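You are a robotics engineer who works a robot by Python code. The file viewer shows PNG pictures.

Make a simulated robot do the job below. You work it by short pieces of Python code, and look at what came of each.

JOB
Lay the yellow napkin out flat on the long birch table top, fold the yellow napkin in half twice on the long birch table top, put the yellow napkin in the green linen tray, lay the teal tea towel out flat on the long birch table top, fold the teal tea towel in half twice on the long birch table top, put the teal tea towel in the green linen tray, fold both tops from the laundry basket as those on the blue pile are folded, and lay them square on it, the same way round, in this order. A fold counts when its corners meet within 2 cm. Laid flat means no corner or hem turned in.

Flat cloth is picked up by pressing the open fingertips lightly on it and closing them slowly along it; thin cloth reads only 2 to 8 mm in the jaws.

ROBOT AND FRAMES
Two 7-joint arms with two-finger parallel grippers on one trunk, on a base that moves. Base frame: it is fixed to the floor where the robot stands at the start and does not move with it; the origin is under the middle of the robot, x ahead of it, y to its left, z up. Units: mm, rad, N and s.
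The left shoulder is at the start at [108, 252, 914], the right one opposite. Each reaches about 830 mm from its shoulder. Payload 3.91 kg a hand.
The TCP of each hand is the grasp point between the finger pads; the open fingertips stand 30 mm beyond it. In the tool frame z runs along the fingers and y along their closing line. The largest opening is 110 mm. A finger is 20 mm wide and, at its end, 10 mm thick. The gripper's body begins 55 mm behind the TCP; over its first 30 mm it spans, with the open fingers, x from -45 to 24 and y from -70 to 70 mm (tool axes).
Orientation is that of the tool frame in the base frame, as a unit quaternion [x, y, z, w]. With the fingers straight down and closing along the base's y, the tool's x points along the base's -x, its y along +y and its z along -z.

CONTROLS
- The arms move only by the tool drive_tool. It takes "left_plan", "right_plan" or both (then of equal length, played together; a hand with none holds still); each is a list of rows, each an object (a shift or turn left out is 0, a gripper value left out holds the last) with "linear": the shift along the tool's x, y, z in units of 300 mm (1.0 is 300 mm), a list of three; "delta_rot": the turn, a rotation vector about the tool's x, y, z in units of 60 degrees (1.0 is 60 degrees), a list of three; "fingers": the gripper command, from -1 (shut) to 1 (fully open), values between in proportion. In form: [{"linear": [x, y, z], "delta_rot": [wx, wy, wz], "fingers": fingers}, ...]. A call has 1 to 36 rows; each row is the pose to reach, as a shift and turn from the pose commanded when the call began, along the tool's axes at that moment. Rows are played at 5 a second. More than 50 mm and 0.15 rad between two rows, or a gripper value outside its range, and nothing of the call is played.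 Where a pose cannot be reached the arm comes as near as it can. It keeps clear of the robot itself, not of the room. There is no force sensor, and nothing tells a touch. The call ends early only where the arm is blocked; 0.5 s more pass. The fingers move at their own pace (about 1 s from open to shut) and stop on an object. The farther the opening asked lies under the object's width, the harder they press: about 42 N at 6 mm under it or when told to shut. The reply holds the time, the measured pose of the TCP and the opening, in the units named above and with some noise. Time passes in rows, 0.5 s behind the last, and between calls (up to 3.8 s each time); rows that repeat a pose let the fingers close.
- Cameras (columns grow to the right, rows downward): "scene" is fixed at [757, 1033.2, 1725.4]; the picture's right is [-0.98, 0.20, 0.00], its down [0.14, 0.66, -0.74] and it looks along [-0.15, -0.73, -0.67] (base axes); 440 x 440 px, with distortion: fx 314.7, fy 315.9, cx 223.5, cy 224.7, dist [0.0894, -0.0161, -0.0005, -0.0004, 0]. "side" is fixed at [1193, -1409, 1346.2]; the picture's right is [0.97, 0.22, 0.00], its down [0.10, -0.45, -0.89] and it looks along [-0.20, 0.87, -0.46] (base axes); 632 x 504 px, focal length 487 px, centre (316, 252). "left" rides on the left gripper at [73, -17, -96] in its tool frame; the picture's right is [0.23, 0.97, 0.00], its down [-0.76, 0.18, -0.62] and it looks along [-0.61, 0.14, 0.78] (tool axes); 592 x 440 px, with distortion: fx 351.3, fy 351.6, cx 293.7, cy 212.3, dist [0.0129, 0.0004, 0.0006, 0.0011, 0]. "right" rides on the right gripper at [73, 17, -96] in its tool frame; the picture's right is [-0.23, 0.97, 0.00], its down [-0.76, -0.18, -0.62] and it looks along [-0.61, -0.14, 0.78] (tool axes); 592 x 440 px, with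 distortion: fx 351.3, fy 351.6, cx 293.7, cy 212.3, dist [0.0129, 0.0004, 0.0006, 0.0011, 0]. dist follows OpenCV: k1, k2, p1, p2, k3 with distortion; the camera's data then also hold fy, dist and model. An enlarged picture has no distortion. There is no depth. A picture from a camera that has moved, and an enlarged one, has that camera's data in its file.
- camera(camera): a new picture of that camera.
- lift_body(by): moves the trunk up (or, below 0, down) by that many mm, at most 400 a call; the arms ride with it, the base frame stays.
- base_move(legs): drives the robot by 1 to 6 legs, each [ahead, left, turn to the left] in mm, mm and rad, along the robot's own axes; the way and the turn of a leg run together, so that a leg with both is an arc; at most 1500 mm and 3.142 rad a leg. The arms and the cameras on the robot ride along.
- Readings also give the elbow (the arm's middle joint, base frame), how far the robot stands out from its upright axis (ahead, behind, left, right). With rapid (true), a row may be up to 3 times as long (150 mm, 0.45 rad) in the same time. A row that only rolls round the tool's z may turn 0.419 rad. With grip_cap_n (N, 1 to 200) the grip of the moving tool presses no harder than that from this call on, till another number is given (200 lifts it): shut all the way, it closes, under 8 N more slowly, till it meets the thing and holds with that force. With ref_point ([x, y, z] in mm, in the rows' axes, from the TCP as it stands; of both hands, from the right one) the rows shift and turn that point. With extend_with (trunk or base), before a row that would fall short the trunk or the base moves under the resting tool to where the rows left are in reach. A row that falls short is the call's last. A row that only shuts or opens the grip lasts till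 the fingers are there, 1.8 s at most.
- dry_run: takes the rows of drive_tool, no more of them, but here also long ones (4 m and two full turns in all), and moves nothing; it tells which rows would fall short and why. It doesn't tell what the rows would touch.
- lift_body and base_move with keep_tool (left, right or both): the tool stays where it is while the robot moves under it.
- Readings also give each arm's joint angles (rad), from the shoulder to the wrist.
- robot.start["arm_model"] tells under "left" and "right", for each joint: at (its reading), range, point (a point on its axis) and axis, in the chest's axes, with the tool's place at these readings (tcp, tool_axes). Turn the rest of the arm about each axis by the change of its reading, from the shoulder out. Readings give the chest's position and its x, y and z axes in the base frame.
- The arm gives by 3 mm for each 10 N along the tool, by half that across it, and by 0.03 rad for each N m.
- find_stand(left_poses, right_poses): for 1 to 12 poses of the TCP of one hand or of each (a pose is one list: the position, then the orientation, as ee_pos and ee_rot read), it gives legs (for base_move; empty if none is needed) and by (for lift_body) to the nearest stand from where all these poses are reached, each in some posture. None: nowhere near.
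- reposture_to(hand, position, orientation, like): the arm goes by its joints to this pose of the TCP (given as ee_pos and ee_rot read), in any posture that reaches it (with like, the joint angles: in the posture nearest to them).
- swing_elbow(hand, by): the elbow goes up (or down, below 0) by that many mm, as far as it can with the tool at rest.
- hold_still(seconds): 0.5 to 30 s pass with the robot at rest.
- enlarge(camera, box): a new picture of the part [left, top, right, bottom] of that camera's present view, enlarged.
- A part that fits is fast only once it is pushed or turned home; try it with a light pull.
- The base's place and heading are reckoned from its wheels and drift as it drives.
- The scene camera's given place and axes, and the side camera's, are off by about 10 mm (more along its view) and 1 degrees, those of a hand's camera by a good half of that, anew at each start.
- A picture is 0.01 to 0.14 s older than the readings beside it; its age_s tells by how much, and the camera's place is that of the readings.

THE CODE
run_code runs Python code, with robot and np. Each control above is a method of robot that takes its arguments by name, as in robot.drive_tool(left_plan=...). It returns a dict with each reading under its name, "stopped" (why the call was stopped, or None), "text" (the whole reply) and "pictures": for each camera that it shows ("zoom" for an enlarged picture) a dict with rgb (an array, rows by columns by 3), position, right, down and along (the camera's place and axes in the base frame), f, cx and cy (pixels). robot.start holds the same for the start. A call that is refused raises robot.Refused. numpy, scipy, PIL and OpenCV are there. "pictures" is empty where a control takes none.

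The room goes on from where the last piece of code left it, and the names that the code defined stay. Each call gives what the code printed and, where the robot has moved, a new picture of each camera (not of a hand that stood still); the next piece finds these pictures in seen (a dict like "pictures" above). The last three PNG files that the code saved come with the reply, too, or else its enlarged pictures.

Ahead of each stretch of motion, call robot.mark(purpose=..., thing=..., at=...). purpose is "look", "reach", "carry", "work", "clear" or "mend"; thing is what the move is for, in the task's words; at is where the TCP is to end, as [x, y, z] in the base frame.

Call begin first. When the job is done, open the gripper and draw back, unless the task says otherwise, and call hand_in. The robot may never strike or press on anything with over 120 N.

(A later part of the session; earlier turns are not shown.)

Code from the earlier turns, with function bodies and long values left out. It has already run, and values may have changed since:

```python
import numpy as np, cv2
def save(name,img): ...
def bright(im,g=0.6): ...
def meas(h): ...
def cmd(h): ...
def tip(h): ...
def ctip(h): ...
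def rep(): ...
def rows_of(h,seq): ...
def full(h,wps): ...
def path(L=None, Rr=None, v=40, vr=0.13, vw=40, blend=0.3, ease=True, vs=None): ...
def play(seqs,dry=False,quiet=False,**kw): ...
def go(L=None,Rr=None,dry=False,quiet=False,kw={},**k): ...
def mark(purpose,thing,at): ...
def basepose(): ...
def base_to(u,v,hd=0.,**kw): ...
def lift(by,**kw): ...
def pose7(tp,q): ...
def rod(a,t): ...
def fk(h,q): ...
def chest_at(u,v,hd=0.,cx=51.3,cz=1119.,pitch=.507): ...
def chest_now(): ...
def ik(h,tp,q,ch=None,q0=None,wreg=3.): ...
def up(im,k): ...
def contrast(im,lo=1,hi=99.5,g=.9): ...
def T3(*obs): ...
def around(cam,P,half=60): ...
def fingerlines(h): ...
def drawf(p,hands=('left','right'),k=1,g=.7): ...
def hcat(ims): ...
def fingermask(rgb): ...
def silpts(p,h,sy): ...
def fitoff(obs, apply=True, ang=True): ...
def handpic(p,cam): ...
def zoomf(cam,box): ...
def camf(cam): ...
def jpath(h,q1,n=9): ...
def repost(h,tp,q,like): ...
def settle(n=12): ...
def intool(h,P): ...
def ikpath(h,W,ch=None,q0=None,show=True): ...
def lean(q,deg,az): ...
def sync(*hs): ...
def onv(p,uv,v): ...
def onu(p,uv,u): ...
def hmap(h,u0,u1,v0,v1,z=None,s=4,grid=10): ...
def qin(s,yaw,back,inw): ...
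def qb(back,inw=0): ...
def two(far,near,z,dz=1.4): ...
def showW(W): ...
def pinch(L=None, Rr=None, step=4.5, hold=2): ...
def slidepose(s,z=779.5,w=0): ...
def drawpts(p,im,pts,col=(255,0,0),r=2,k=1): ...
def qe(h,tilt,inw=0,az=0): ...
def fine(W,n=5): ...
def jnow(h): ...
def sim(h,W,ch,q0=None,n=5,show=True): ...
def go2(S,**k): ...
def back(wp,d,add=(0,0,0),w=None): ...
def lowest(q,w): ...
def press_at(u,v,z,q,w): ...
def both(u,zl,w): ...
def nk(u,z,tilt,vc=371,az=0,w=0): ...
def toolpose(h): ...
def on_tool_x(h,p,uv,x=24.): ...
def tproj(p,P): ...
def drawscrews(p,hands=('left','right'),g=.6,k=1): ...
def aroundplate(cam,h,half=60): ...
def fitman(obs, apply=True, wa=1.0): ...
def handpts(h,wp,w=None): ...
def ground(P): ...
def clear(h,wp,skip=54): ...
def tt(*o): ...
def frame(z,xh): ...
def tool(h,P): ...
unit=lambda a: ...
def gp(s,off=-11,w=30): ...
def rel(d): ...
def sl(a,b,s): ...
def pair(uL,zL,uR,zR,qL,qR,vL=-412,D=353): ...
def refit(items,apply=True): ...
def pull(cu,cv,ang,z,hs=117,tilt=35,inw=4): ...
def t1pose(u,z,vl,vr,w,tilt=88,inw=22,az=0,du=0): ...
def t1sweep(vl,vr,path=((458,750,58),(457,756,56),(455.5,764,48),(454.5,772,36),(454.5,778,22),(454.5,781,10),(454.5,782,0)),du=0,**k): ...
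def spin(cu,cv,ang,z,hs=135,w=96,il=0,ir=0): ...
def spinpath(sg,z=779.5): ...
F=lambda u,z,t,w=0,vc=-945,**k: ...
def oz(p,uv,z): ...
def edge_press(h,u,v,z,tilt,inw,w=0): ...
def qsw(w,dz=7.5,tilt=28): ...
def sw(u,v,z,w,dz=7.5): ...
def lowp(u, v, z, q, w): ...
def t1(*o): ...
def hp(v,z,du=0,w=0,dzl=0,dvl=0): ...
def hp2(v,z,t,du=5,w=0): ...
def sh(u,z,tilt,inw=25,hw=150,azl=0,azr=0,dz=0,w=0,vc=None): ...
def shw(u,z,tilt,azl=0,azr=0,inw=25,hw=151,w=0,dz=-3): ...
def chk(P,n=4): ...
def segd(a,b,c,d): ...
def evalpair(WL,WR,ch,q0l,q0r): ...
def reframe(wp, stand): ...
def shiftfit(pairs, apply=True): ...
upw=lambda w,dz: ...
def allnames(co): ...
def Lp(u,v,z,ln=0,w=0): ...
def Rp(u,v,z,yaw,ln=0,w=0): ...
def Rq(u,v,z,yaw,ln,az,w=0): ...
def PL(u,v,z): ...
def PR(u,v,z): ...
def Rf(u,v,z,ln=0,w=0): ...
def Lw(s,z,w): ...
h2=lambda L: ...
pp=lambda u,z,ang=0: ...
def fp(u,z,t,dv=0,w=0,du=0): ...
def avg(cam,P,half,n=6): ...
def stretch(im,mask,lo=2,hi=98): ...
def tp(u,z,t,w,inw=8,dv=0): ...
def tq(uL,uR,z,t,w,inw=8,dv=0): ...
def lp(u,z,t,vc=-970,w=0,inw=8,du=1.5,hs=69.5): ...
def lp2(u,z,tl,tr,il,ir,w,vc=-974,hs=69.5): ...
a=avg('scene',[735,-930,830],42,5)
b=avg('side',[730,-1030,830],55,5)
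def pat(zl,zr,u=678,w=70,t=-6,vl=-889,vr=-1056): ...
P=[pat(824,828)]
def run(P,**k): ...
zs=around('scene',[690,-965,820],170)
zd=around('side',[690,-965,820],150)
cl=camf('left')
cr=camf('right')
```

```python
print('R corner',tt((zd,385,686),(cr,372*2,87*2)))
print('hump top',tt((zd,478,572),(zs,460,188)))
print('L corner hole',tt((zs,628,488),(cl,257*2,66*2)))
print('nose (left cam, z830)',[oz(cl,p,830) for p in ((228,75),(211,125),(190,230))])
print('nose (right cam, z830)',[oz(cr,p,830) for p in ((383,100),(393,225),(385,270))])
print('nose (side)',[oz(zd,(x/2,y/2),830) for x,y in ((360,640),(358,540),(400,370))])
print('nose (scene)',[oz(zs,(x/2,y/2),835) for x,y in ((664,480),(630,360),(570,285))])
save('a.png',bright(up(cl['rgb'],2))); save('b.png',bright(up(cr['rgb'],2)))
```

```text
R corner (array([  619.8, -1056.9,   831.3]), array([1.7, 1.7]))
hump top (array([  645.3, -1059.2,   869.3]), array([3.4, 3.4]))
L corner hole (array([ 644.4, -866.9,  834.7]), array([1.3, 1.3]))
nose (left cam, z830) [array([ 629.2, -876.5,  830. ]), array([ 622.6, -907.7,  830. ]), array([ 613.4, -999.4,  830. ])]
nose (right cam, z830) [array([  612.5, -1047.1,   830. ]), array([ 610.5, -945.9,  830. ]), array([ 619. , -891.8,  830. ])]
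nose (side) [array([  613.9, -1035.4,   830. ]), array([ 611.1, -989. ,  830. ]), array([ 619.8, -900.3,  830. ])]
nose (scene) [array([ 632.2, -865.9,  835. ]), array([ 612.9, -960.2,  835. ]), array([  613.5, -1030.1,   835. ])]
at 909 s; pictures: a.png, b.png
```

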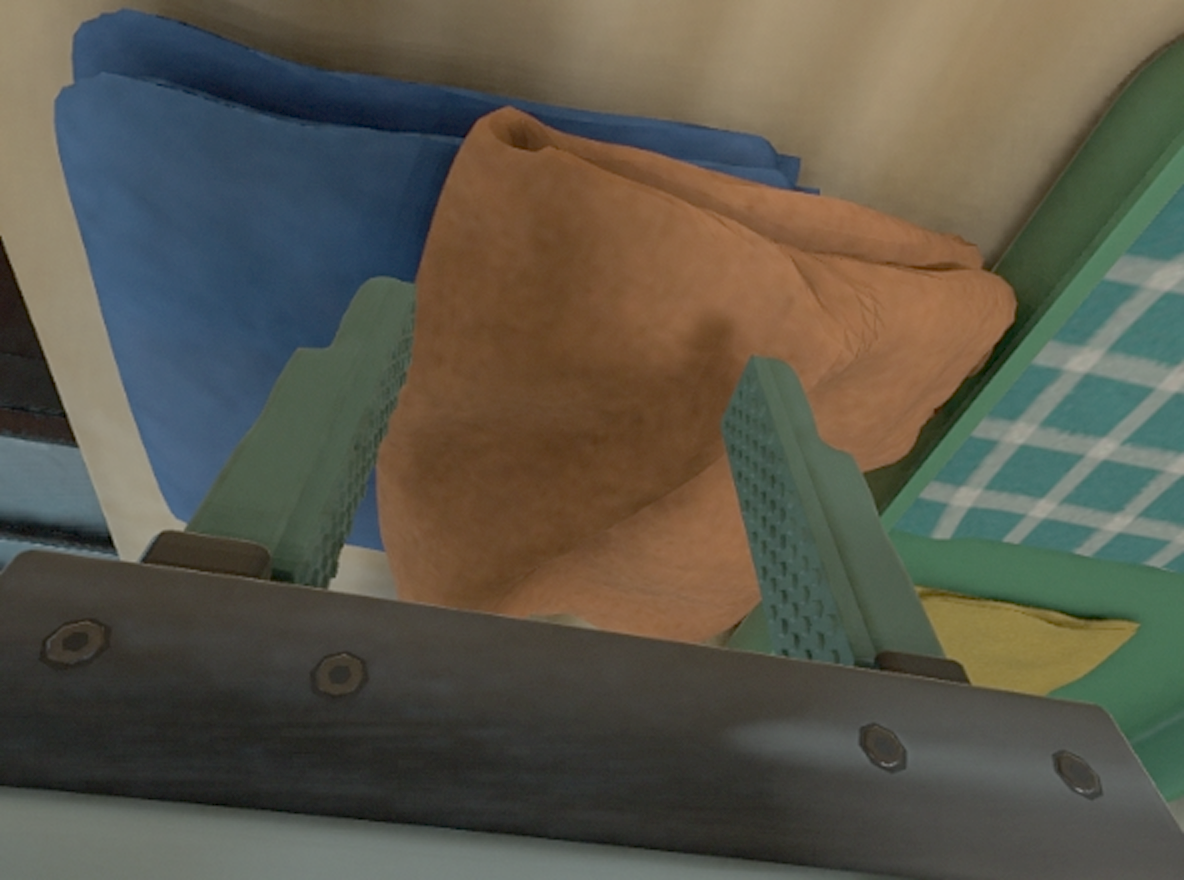

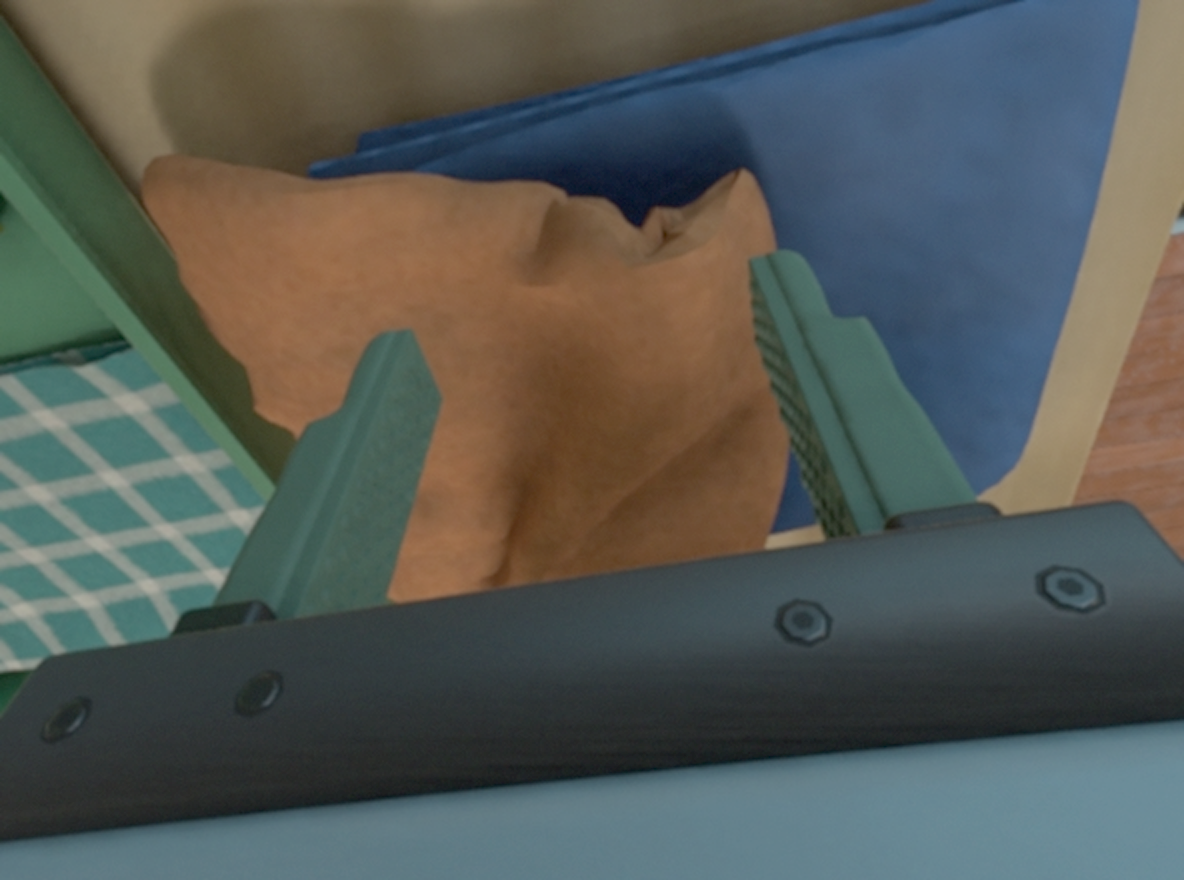

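```python
def pr(uL,uR,z,vL=-902,vR=-1036,t=12,w=0,dzr=0):
    return (lowp(uL,vL+10,z,qe('left',t,6),w),lowp(uR,vR-10,z+dzr,qe('right',t,6),w))
a=pr(630,616,824); print(a[0][0],a[1][0])
mark('mend','orange top',[597,-972,826])
P=[pr(630,614,875,w=10),pr(630,615,850)]
run(P,v=18,vw=30)
run([pr(630,616,824)],v=6)
run([pr(592,578,824,vL=-904,vR=-1040)],v=8)
zs=around('scene',[690,-965,820],170); zd=around('side',[690,-965,820],150)
save('a.png',bright(up(zs['rgb'],2))); save('b.png',bright(up(zd['rgb'],2)))
cl=camf('left'); cr=camf('right'); save('c.png',hcat([bright(cl['rgb']),bright(cr['rgb'])]))
```

```text
[ 639.56414911 -892.          827.10155956] [  625.56414911 -1046.           827.10155956]
dry 5 rows: every row is in reach
l tip [ 640.6 -892.1  853.2] err [ 1.1 -0.2  0.1] 0.004 w 0.0 j [ 2.05  0.24 -2.11  1.76  1.35 -0.94  0.04] el [ 542. -607. 1224.]
r tip [  623.9 -1047.2   853.1] err [-0.8 -1.3  0. ] 0.005 w 0.0 j [ 1.57  0.7  -1.55  1.99  1.06 -1.33 -0.25] el [  470. -1356.  1100.]
dry 6 rows: every row is in reach
l tip [ 638.8 -895.7  831.3] err [-0.9 -3.6  4.2] 0.004 w 0.0 j [ 2.    0.22 -2.13  1.73  1.3  -0.92  0.06] el [ 543. -611. 1204.]
r tip [  625.8 -1047.3   827.7] err [ 0.  -1.3  0.5] 0.007 w 0.0 j [ 1.52  0.69 -1.57  1.95  1.01 -1.29 -0.26] el [  468. -1354.  1089.]
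dry 6 rows: every row is in reach
l tip [ 601.1 -894.1  827.4] err [-0.4 -0.2  0.3] 0.005 w 0.0 j [ 2.    0.22 -2.15  1.85  1.22 -0.94  0.2 ] el [ 542. -610. 1206.]
r tip [  586.8 -1049.9   826.3] err [-0.9  0.  -0.8] 0.005 w 0.0 j [ 1.49  0.74 -1.59  2.09  0.95 -1.32 -0.18] el [  454. -1366.  1087.]
at 914 s; pictures: scene, right, left, side, a.png, b.png, c.png
```

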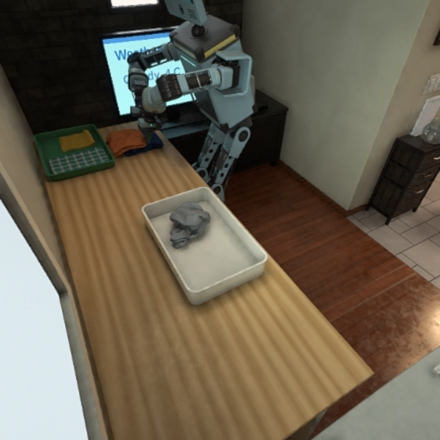

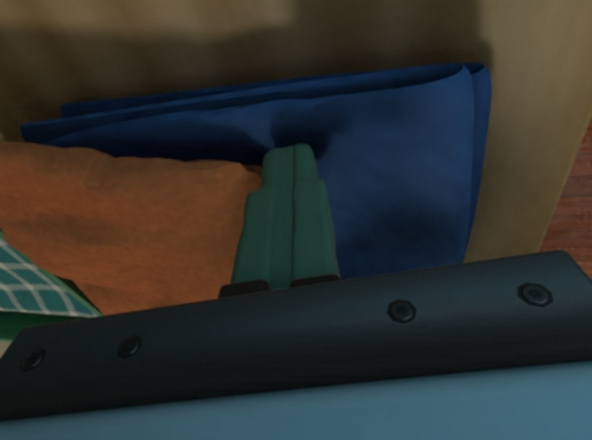

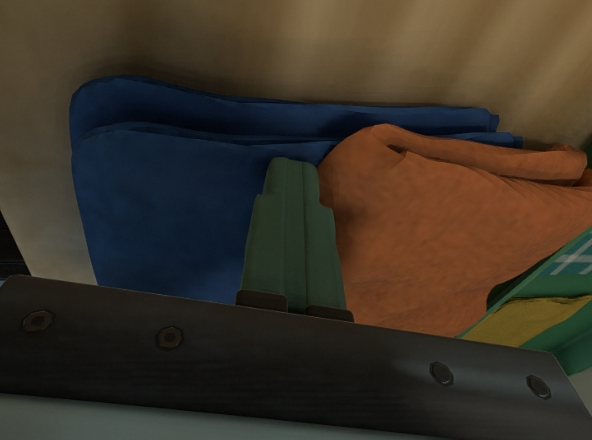

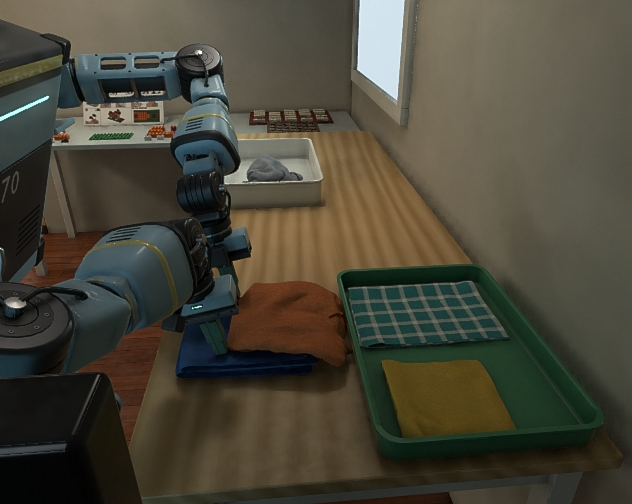

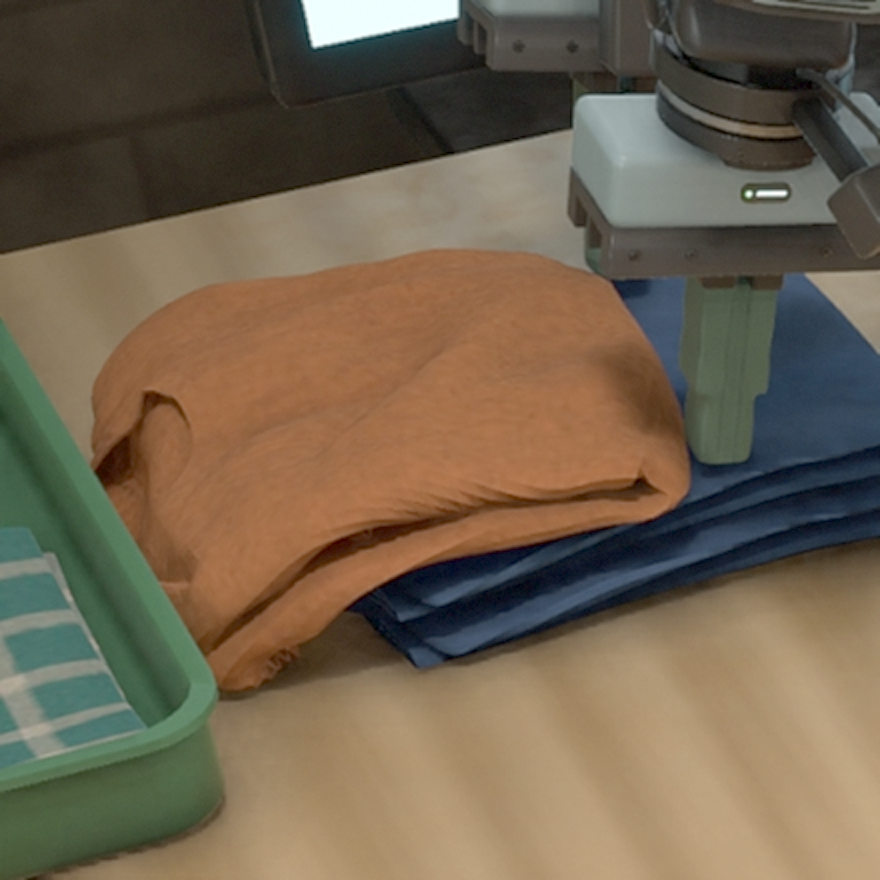

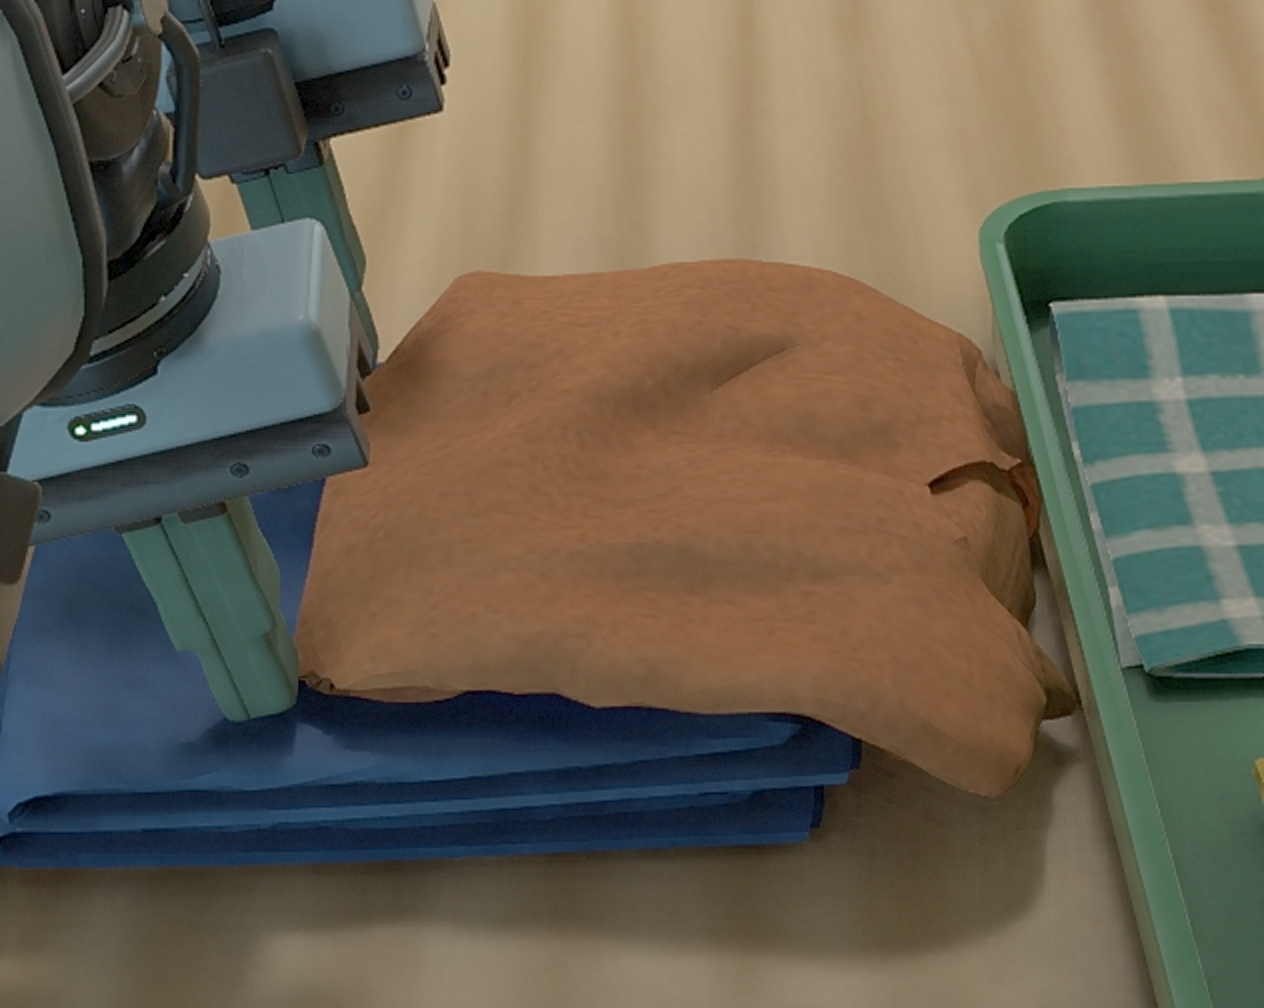

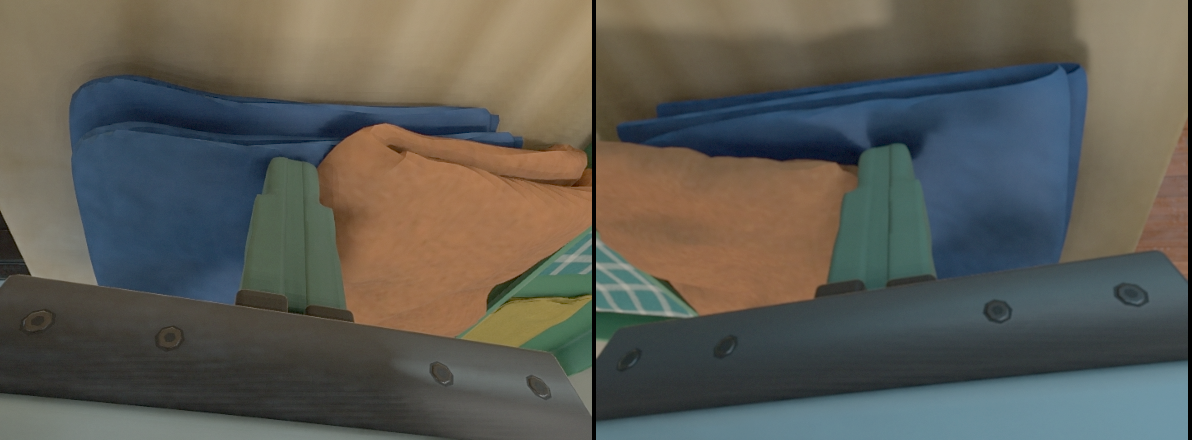

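```python
print('R corner',tt((zd,322,684),(cr,245*2,166*2)))
print('L corner hole',tt((zs,640,484),(cl,398*2,148*2)))
print('nose (left cam)',[oz(cl,p,826) for p in ((370,127),(340,143),(320,168))])
print('nose (side)',[oz(zd,(x/2,y/2),826) for x,y in ((299,660),(303,600),(325,480),(378,368))])
print('nose (scene)',[oz(zs,(x/2,y/2),830) for x,y in ((690,480),(672,385),(612,285))])
mark('mend','orange top',[620,-972,860])
def tq2(uL,uR,z,t,w,vL=-905,vR=-1030,inw=8):
    return ((np.array([uL,vL,z]),qe('left',t,inw),w),(np.array([uR,vR,z]),qe('right',t,inw),w))
run([tq2(598,584,845,12,12,-897,-1045),tq2(612,600,868,12,34),tq2(626,612,862,12,40)],v=16,vw=14)
zs=around('scene',[640,-965,820],120); zd=around('side',[640,-985,820],110)
cl=camf('left'); cr=camf('right')
save('a.png',bright(up(cl['rgb'],2))); save('b.png',bright(up(cr['rgb'],2))); save('c.png',bright(up(zd['rgb'],2)))
```

```text
R corner (array([  604.4, -1060.3,   833.2]), array([2.1, 2.1]))
L corner hole (array([ 640.8, -868.8,  834.7]), array([0.3, 0.3]))
nose (left cam) [array([ 630.8, -866.3,  826. ]), array([ 620.8, -875.1,  826. ]), array([ 616.1, -888.6,  826. ])]
nose (side) [array([  597.2, -1037.4,   826. ]), array([  596.6, -1010.5,   826. ]), array([ 599.3, -952.3,  826. ]), array([ 612.3, -892.2,  826. ])]
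nose (scene) [array([ 621.4, -870.3,  830. ]), array([ 603., -943.,  830.]), array([  596.6, -1032.2,   830. ])]
dry 6 rows: every row is in reach
l tip [ 624.9 -904.6  860.6] err [-1.   0.3 -1.4] 0.004 w 40.2 j [ 2.06  0.23 -2.1   1.81  1.34 -0.92  0.09] el [ 542. -609. 1228.]
r tip [  611.5 -1030.1   860.9] err [-0.6 -0.1 -1.2] 0.003 w 39.6 j [ 1.57  0.69 -1.54  2.04  1.06 -1.34 -0.21] el [  472. -1354.  1100.]
at 916 s; pictures: scene, right, left, side, a.png, b.png, c.png
```

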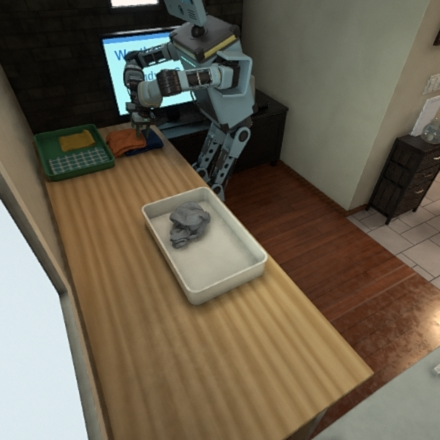

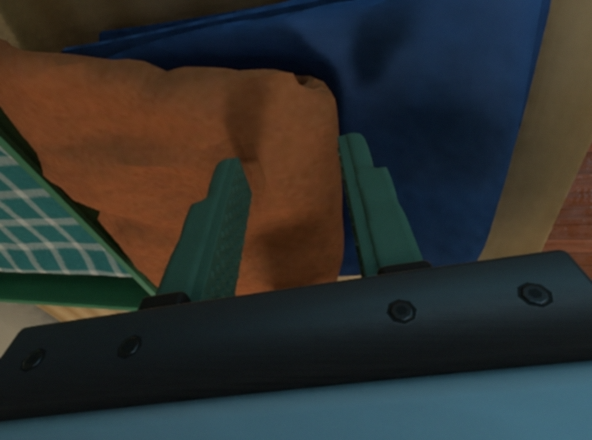

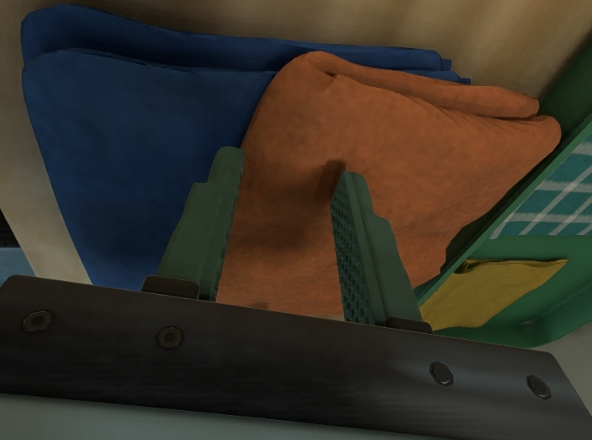

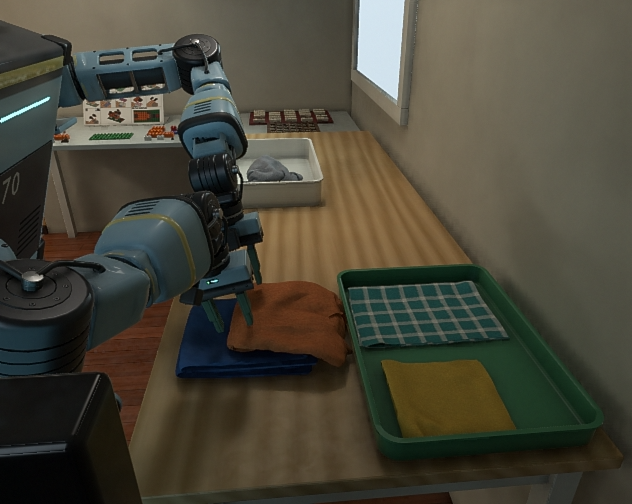

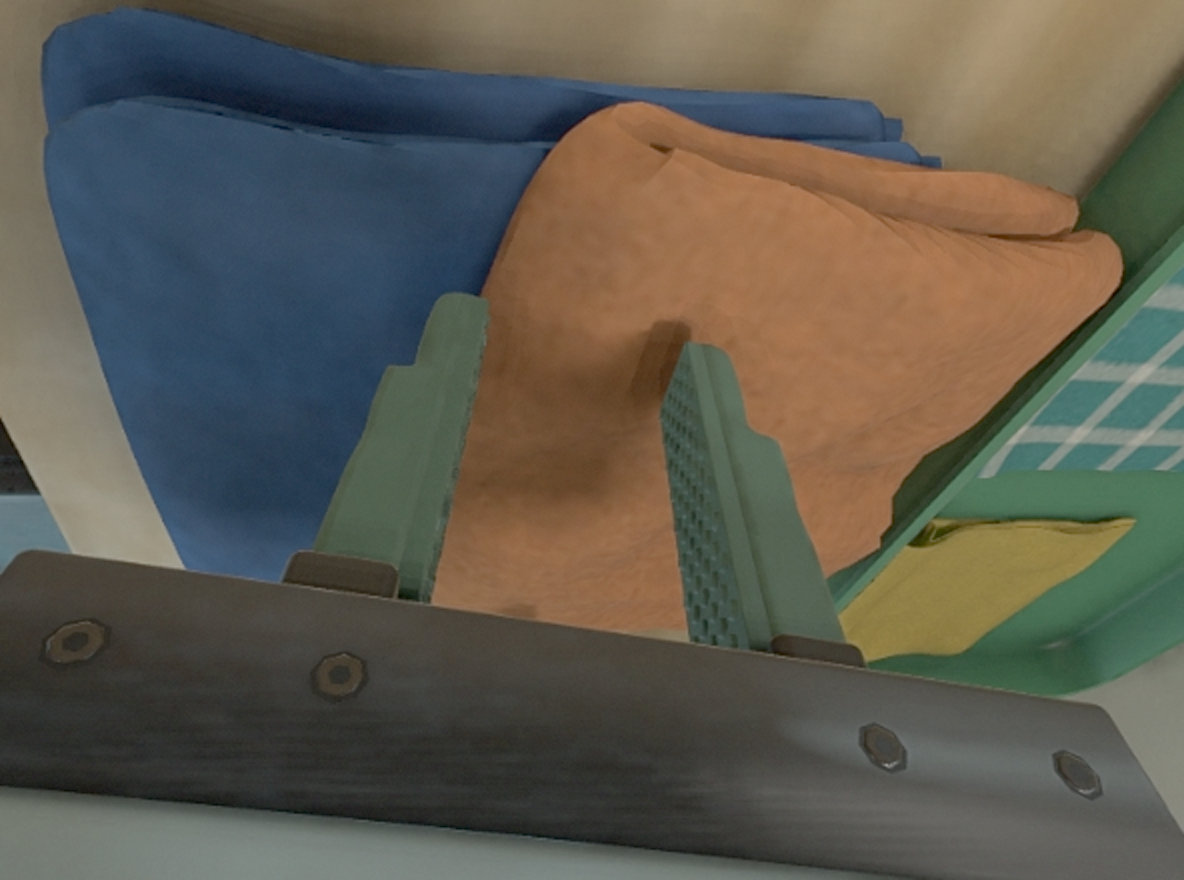

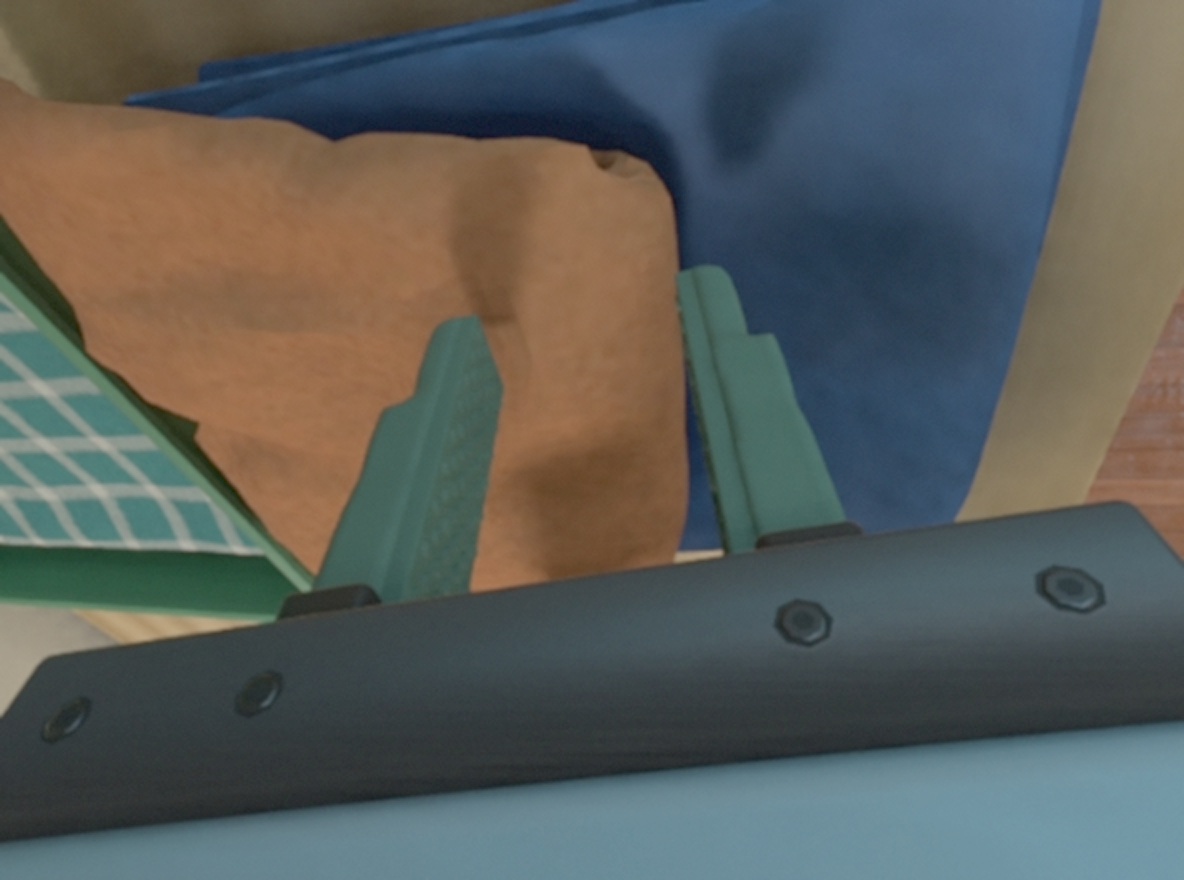

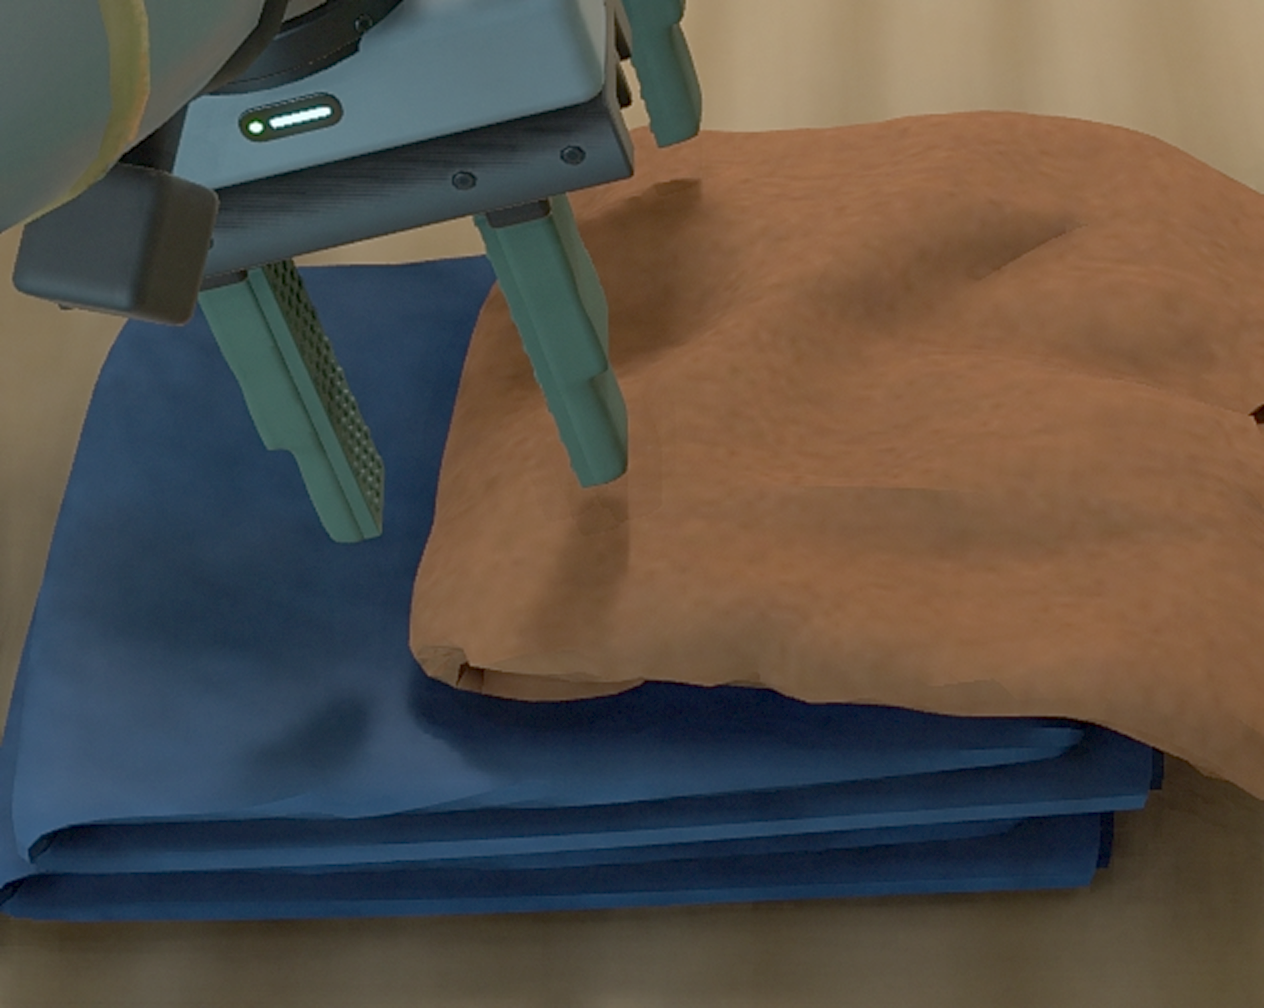

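```python
run([tq2(624.5,611.5,840,9,40)],v=14)
run([tq2(624.5,611.5,825,9,40)],v=5)
P=[tq2(624.5+d,611.5+d,z,9,w) for d,z,w in ((5,824.5,30),(10,825,20),(14.5,826.5,10),(15.5,827.5,0))]
go(L=[p[0] for p in P],Rr=[p[1] for p in P],v=6,vw=7)
zd=around('side',[660,-985,820],130); zs=around('scene',[690,-965,820],170)
cl=camf('left'); cr=camf('right')
save('a.png',bright(up(zs['rgb'],2))); save('b.png',bright(up(zd['rgb'],2))); save('c.png',hcat([bright(cl['rgb']),bright(cr['rgb'])]))
```

```text
dry 2 rows: every row is in reach
l tip [ 624.3 -906.   840.9] err [-0.2 -1.   0.9] 0.002 w 40.2 j [ 2.01  0.23 -2.1   1.75  1.38 -0.91  0.03] el [ 543. -611. 1208.]
r tip [  612.1 -1031.4   840.4] err [ 0.5 -1.3  0.4] 0.004 w 39.6 j [ 1.54  0.68 -1.55  1.97  1.09 -1.31 -0.26] el [  473. -1351.  1090.]
dry 4 rows: every row is in reach
l tip [ 624.  -904.8  826.9] err [-0.5  0.2  1.9] 0.003 w 40.5 j [ 1.98  0.22 -2.11  1.74  1.35 -0.89  0.04] el [ 543. -613. 1197.]
r tip [  611.1 -1032.5   827.1] err [-0.6 -2.5  2.1] 0.007 w 39.6 j [ 1.52  0.67 -1.56  1.96  1.06 -1.29 -0.26] el [  469. -1348.  1085.]
l tip [ 637.5 -905.3  828. ] err [-2.5 -0.4  0.6] 0.004 w 4.0 j [ 1.98  0.22 -2.1   1.68  1.39 -0.9  -0.03] el [ 544. -611. 1197.]
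r tip [  625.6 -1031.2   829.4] err [-1.5 -1.4  1.9] 0.008 w 5.9 j [ 1.52  0.66 -1.54  1.91  1.09 -1.28 -0.3 ] el [  473. -1347.  1081.]
at 920 s; pictures: scene, right, left, side, a.png, b.png, c.png
```

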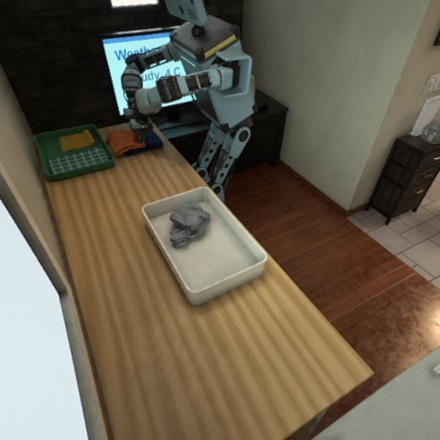

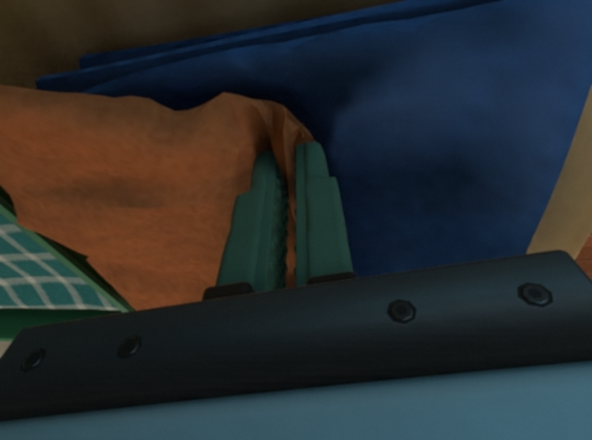

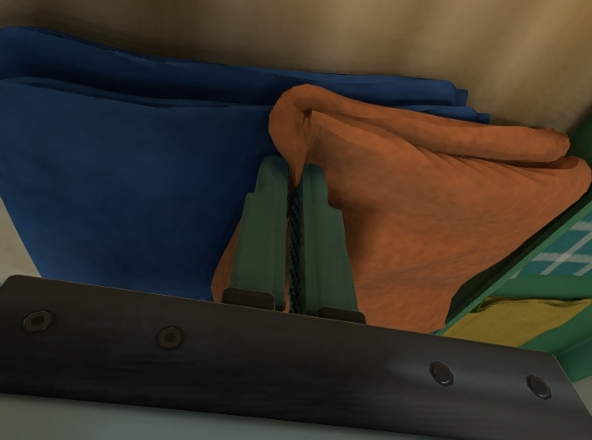

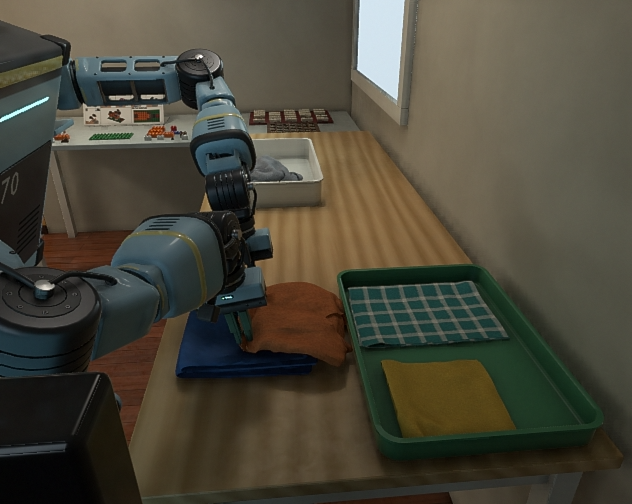

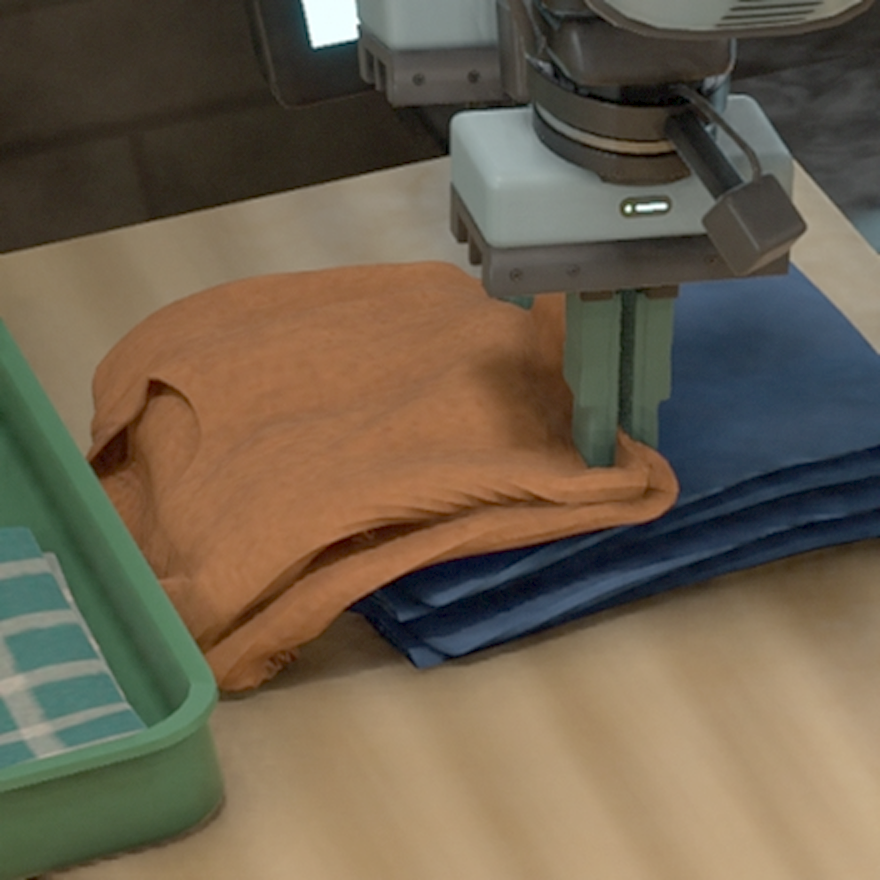

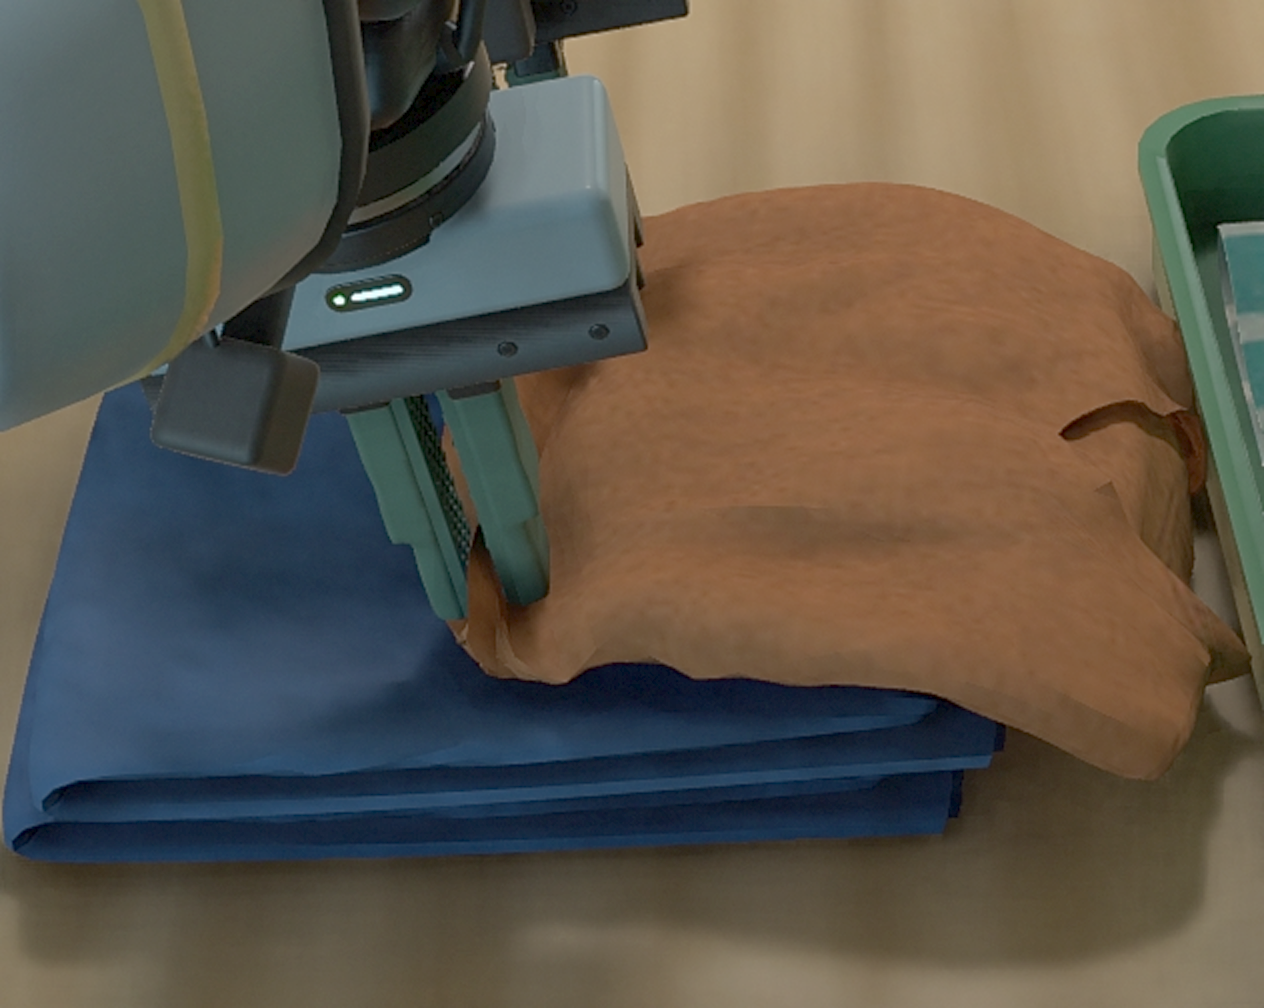

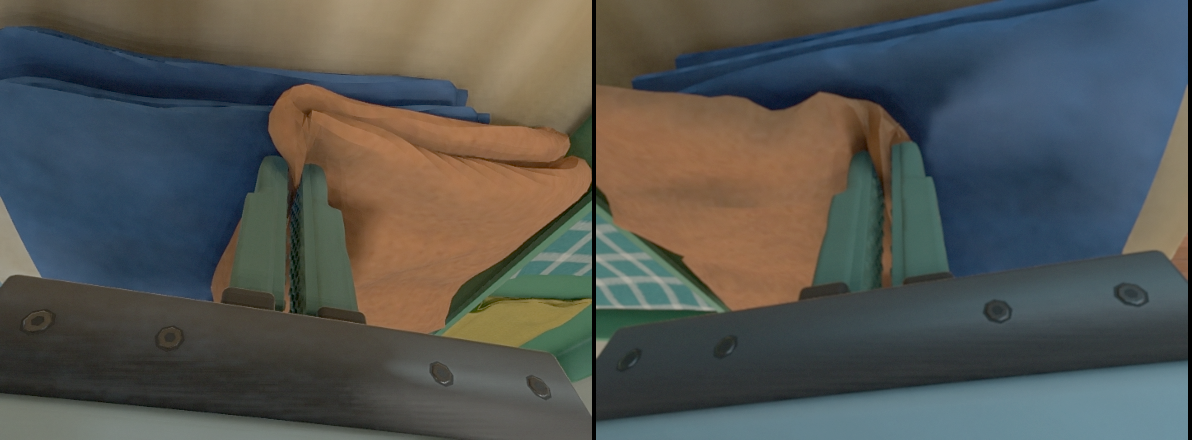

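```python
mark('mend','orange top',[545,-972,850])
P=[tq2(630,616,848,14,0),tq2(590,578,858,20,0,-906,-1034),tq2(550,543,853,24,0,-908,-1037)]
run(P,v=12)
zd=around('side',[650,-985,820],150); zs=around('scene',[660,-965,820],170)
cl=camf('left'); cr=camf('right')
save('a.png',bright(up(zs['rgb'],2))); save('b.png',bright(up(zd['rgb'],2))); save('c.png',hcat([bright(cl['rgb']),bright(cr['rgb'])]))
```

```text
dry 11 rows: every row is in reach
l tip [ 550.6 -907.4  852.6] err [ 0.7  0.6 -0.3] 0.006 w 4.1 j [ 2.02  0.18 -2.15  2.14  0.85 -1.14  0.62] el [ 546. -629. 1212.]
r tip [  543.  -1038.3   851.9] err [ 0.2 -1.3 -1. ] 0.006 w 6.0 j [ 1.45  0.78 -1.64  2.37  0.63 -1.42  0.05] el [  442. -1379.  1077.]
at 922 s; pictures: scene, right, left, side, a.png, b.png, c.png
```

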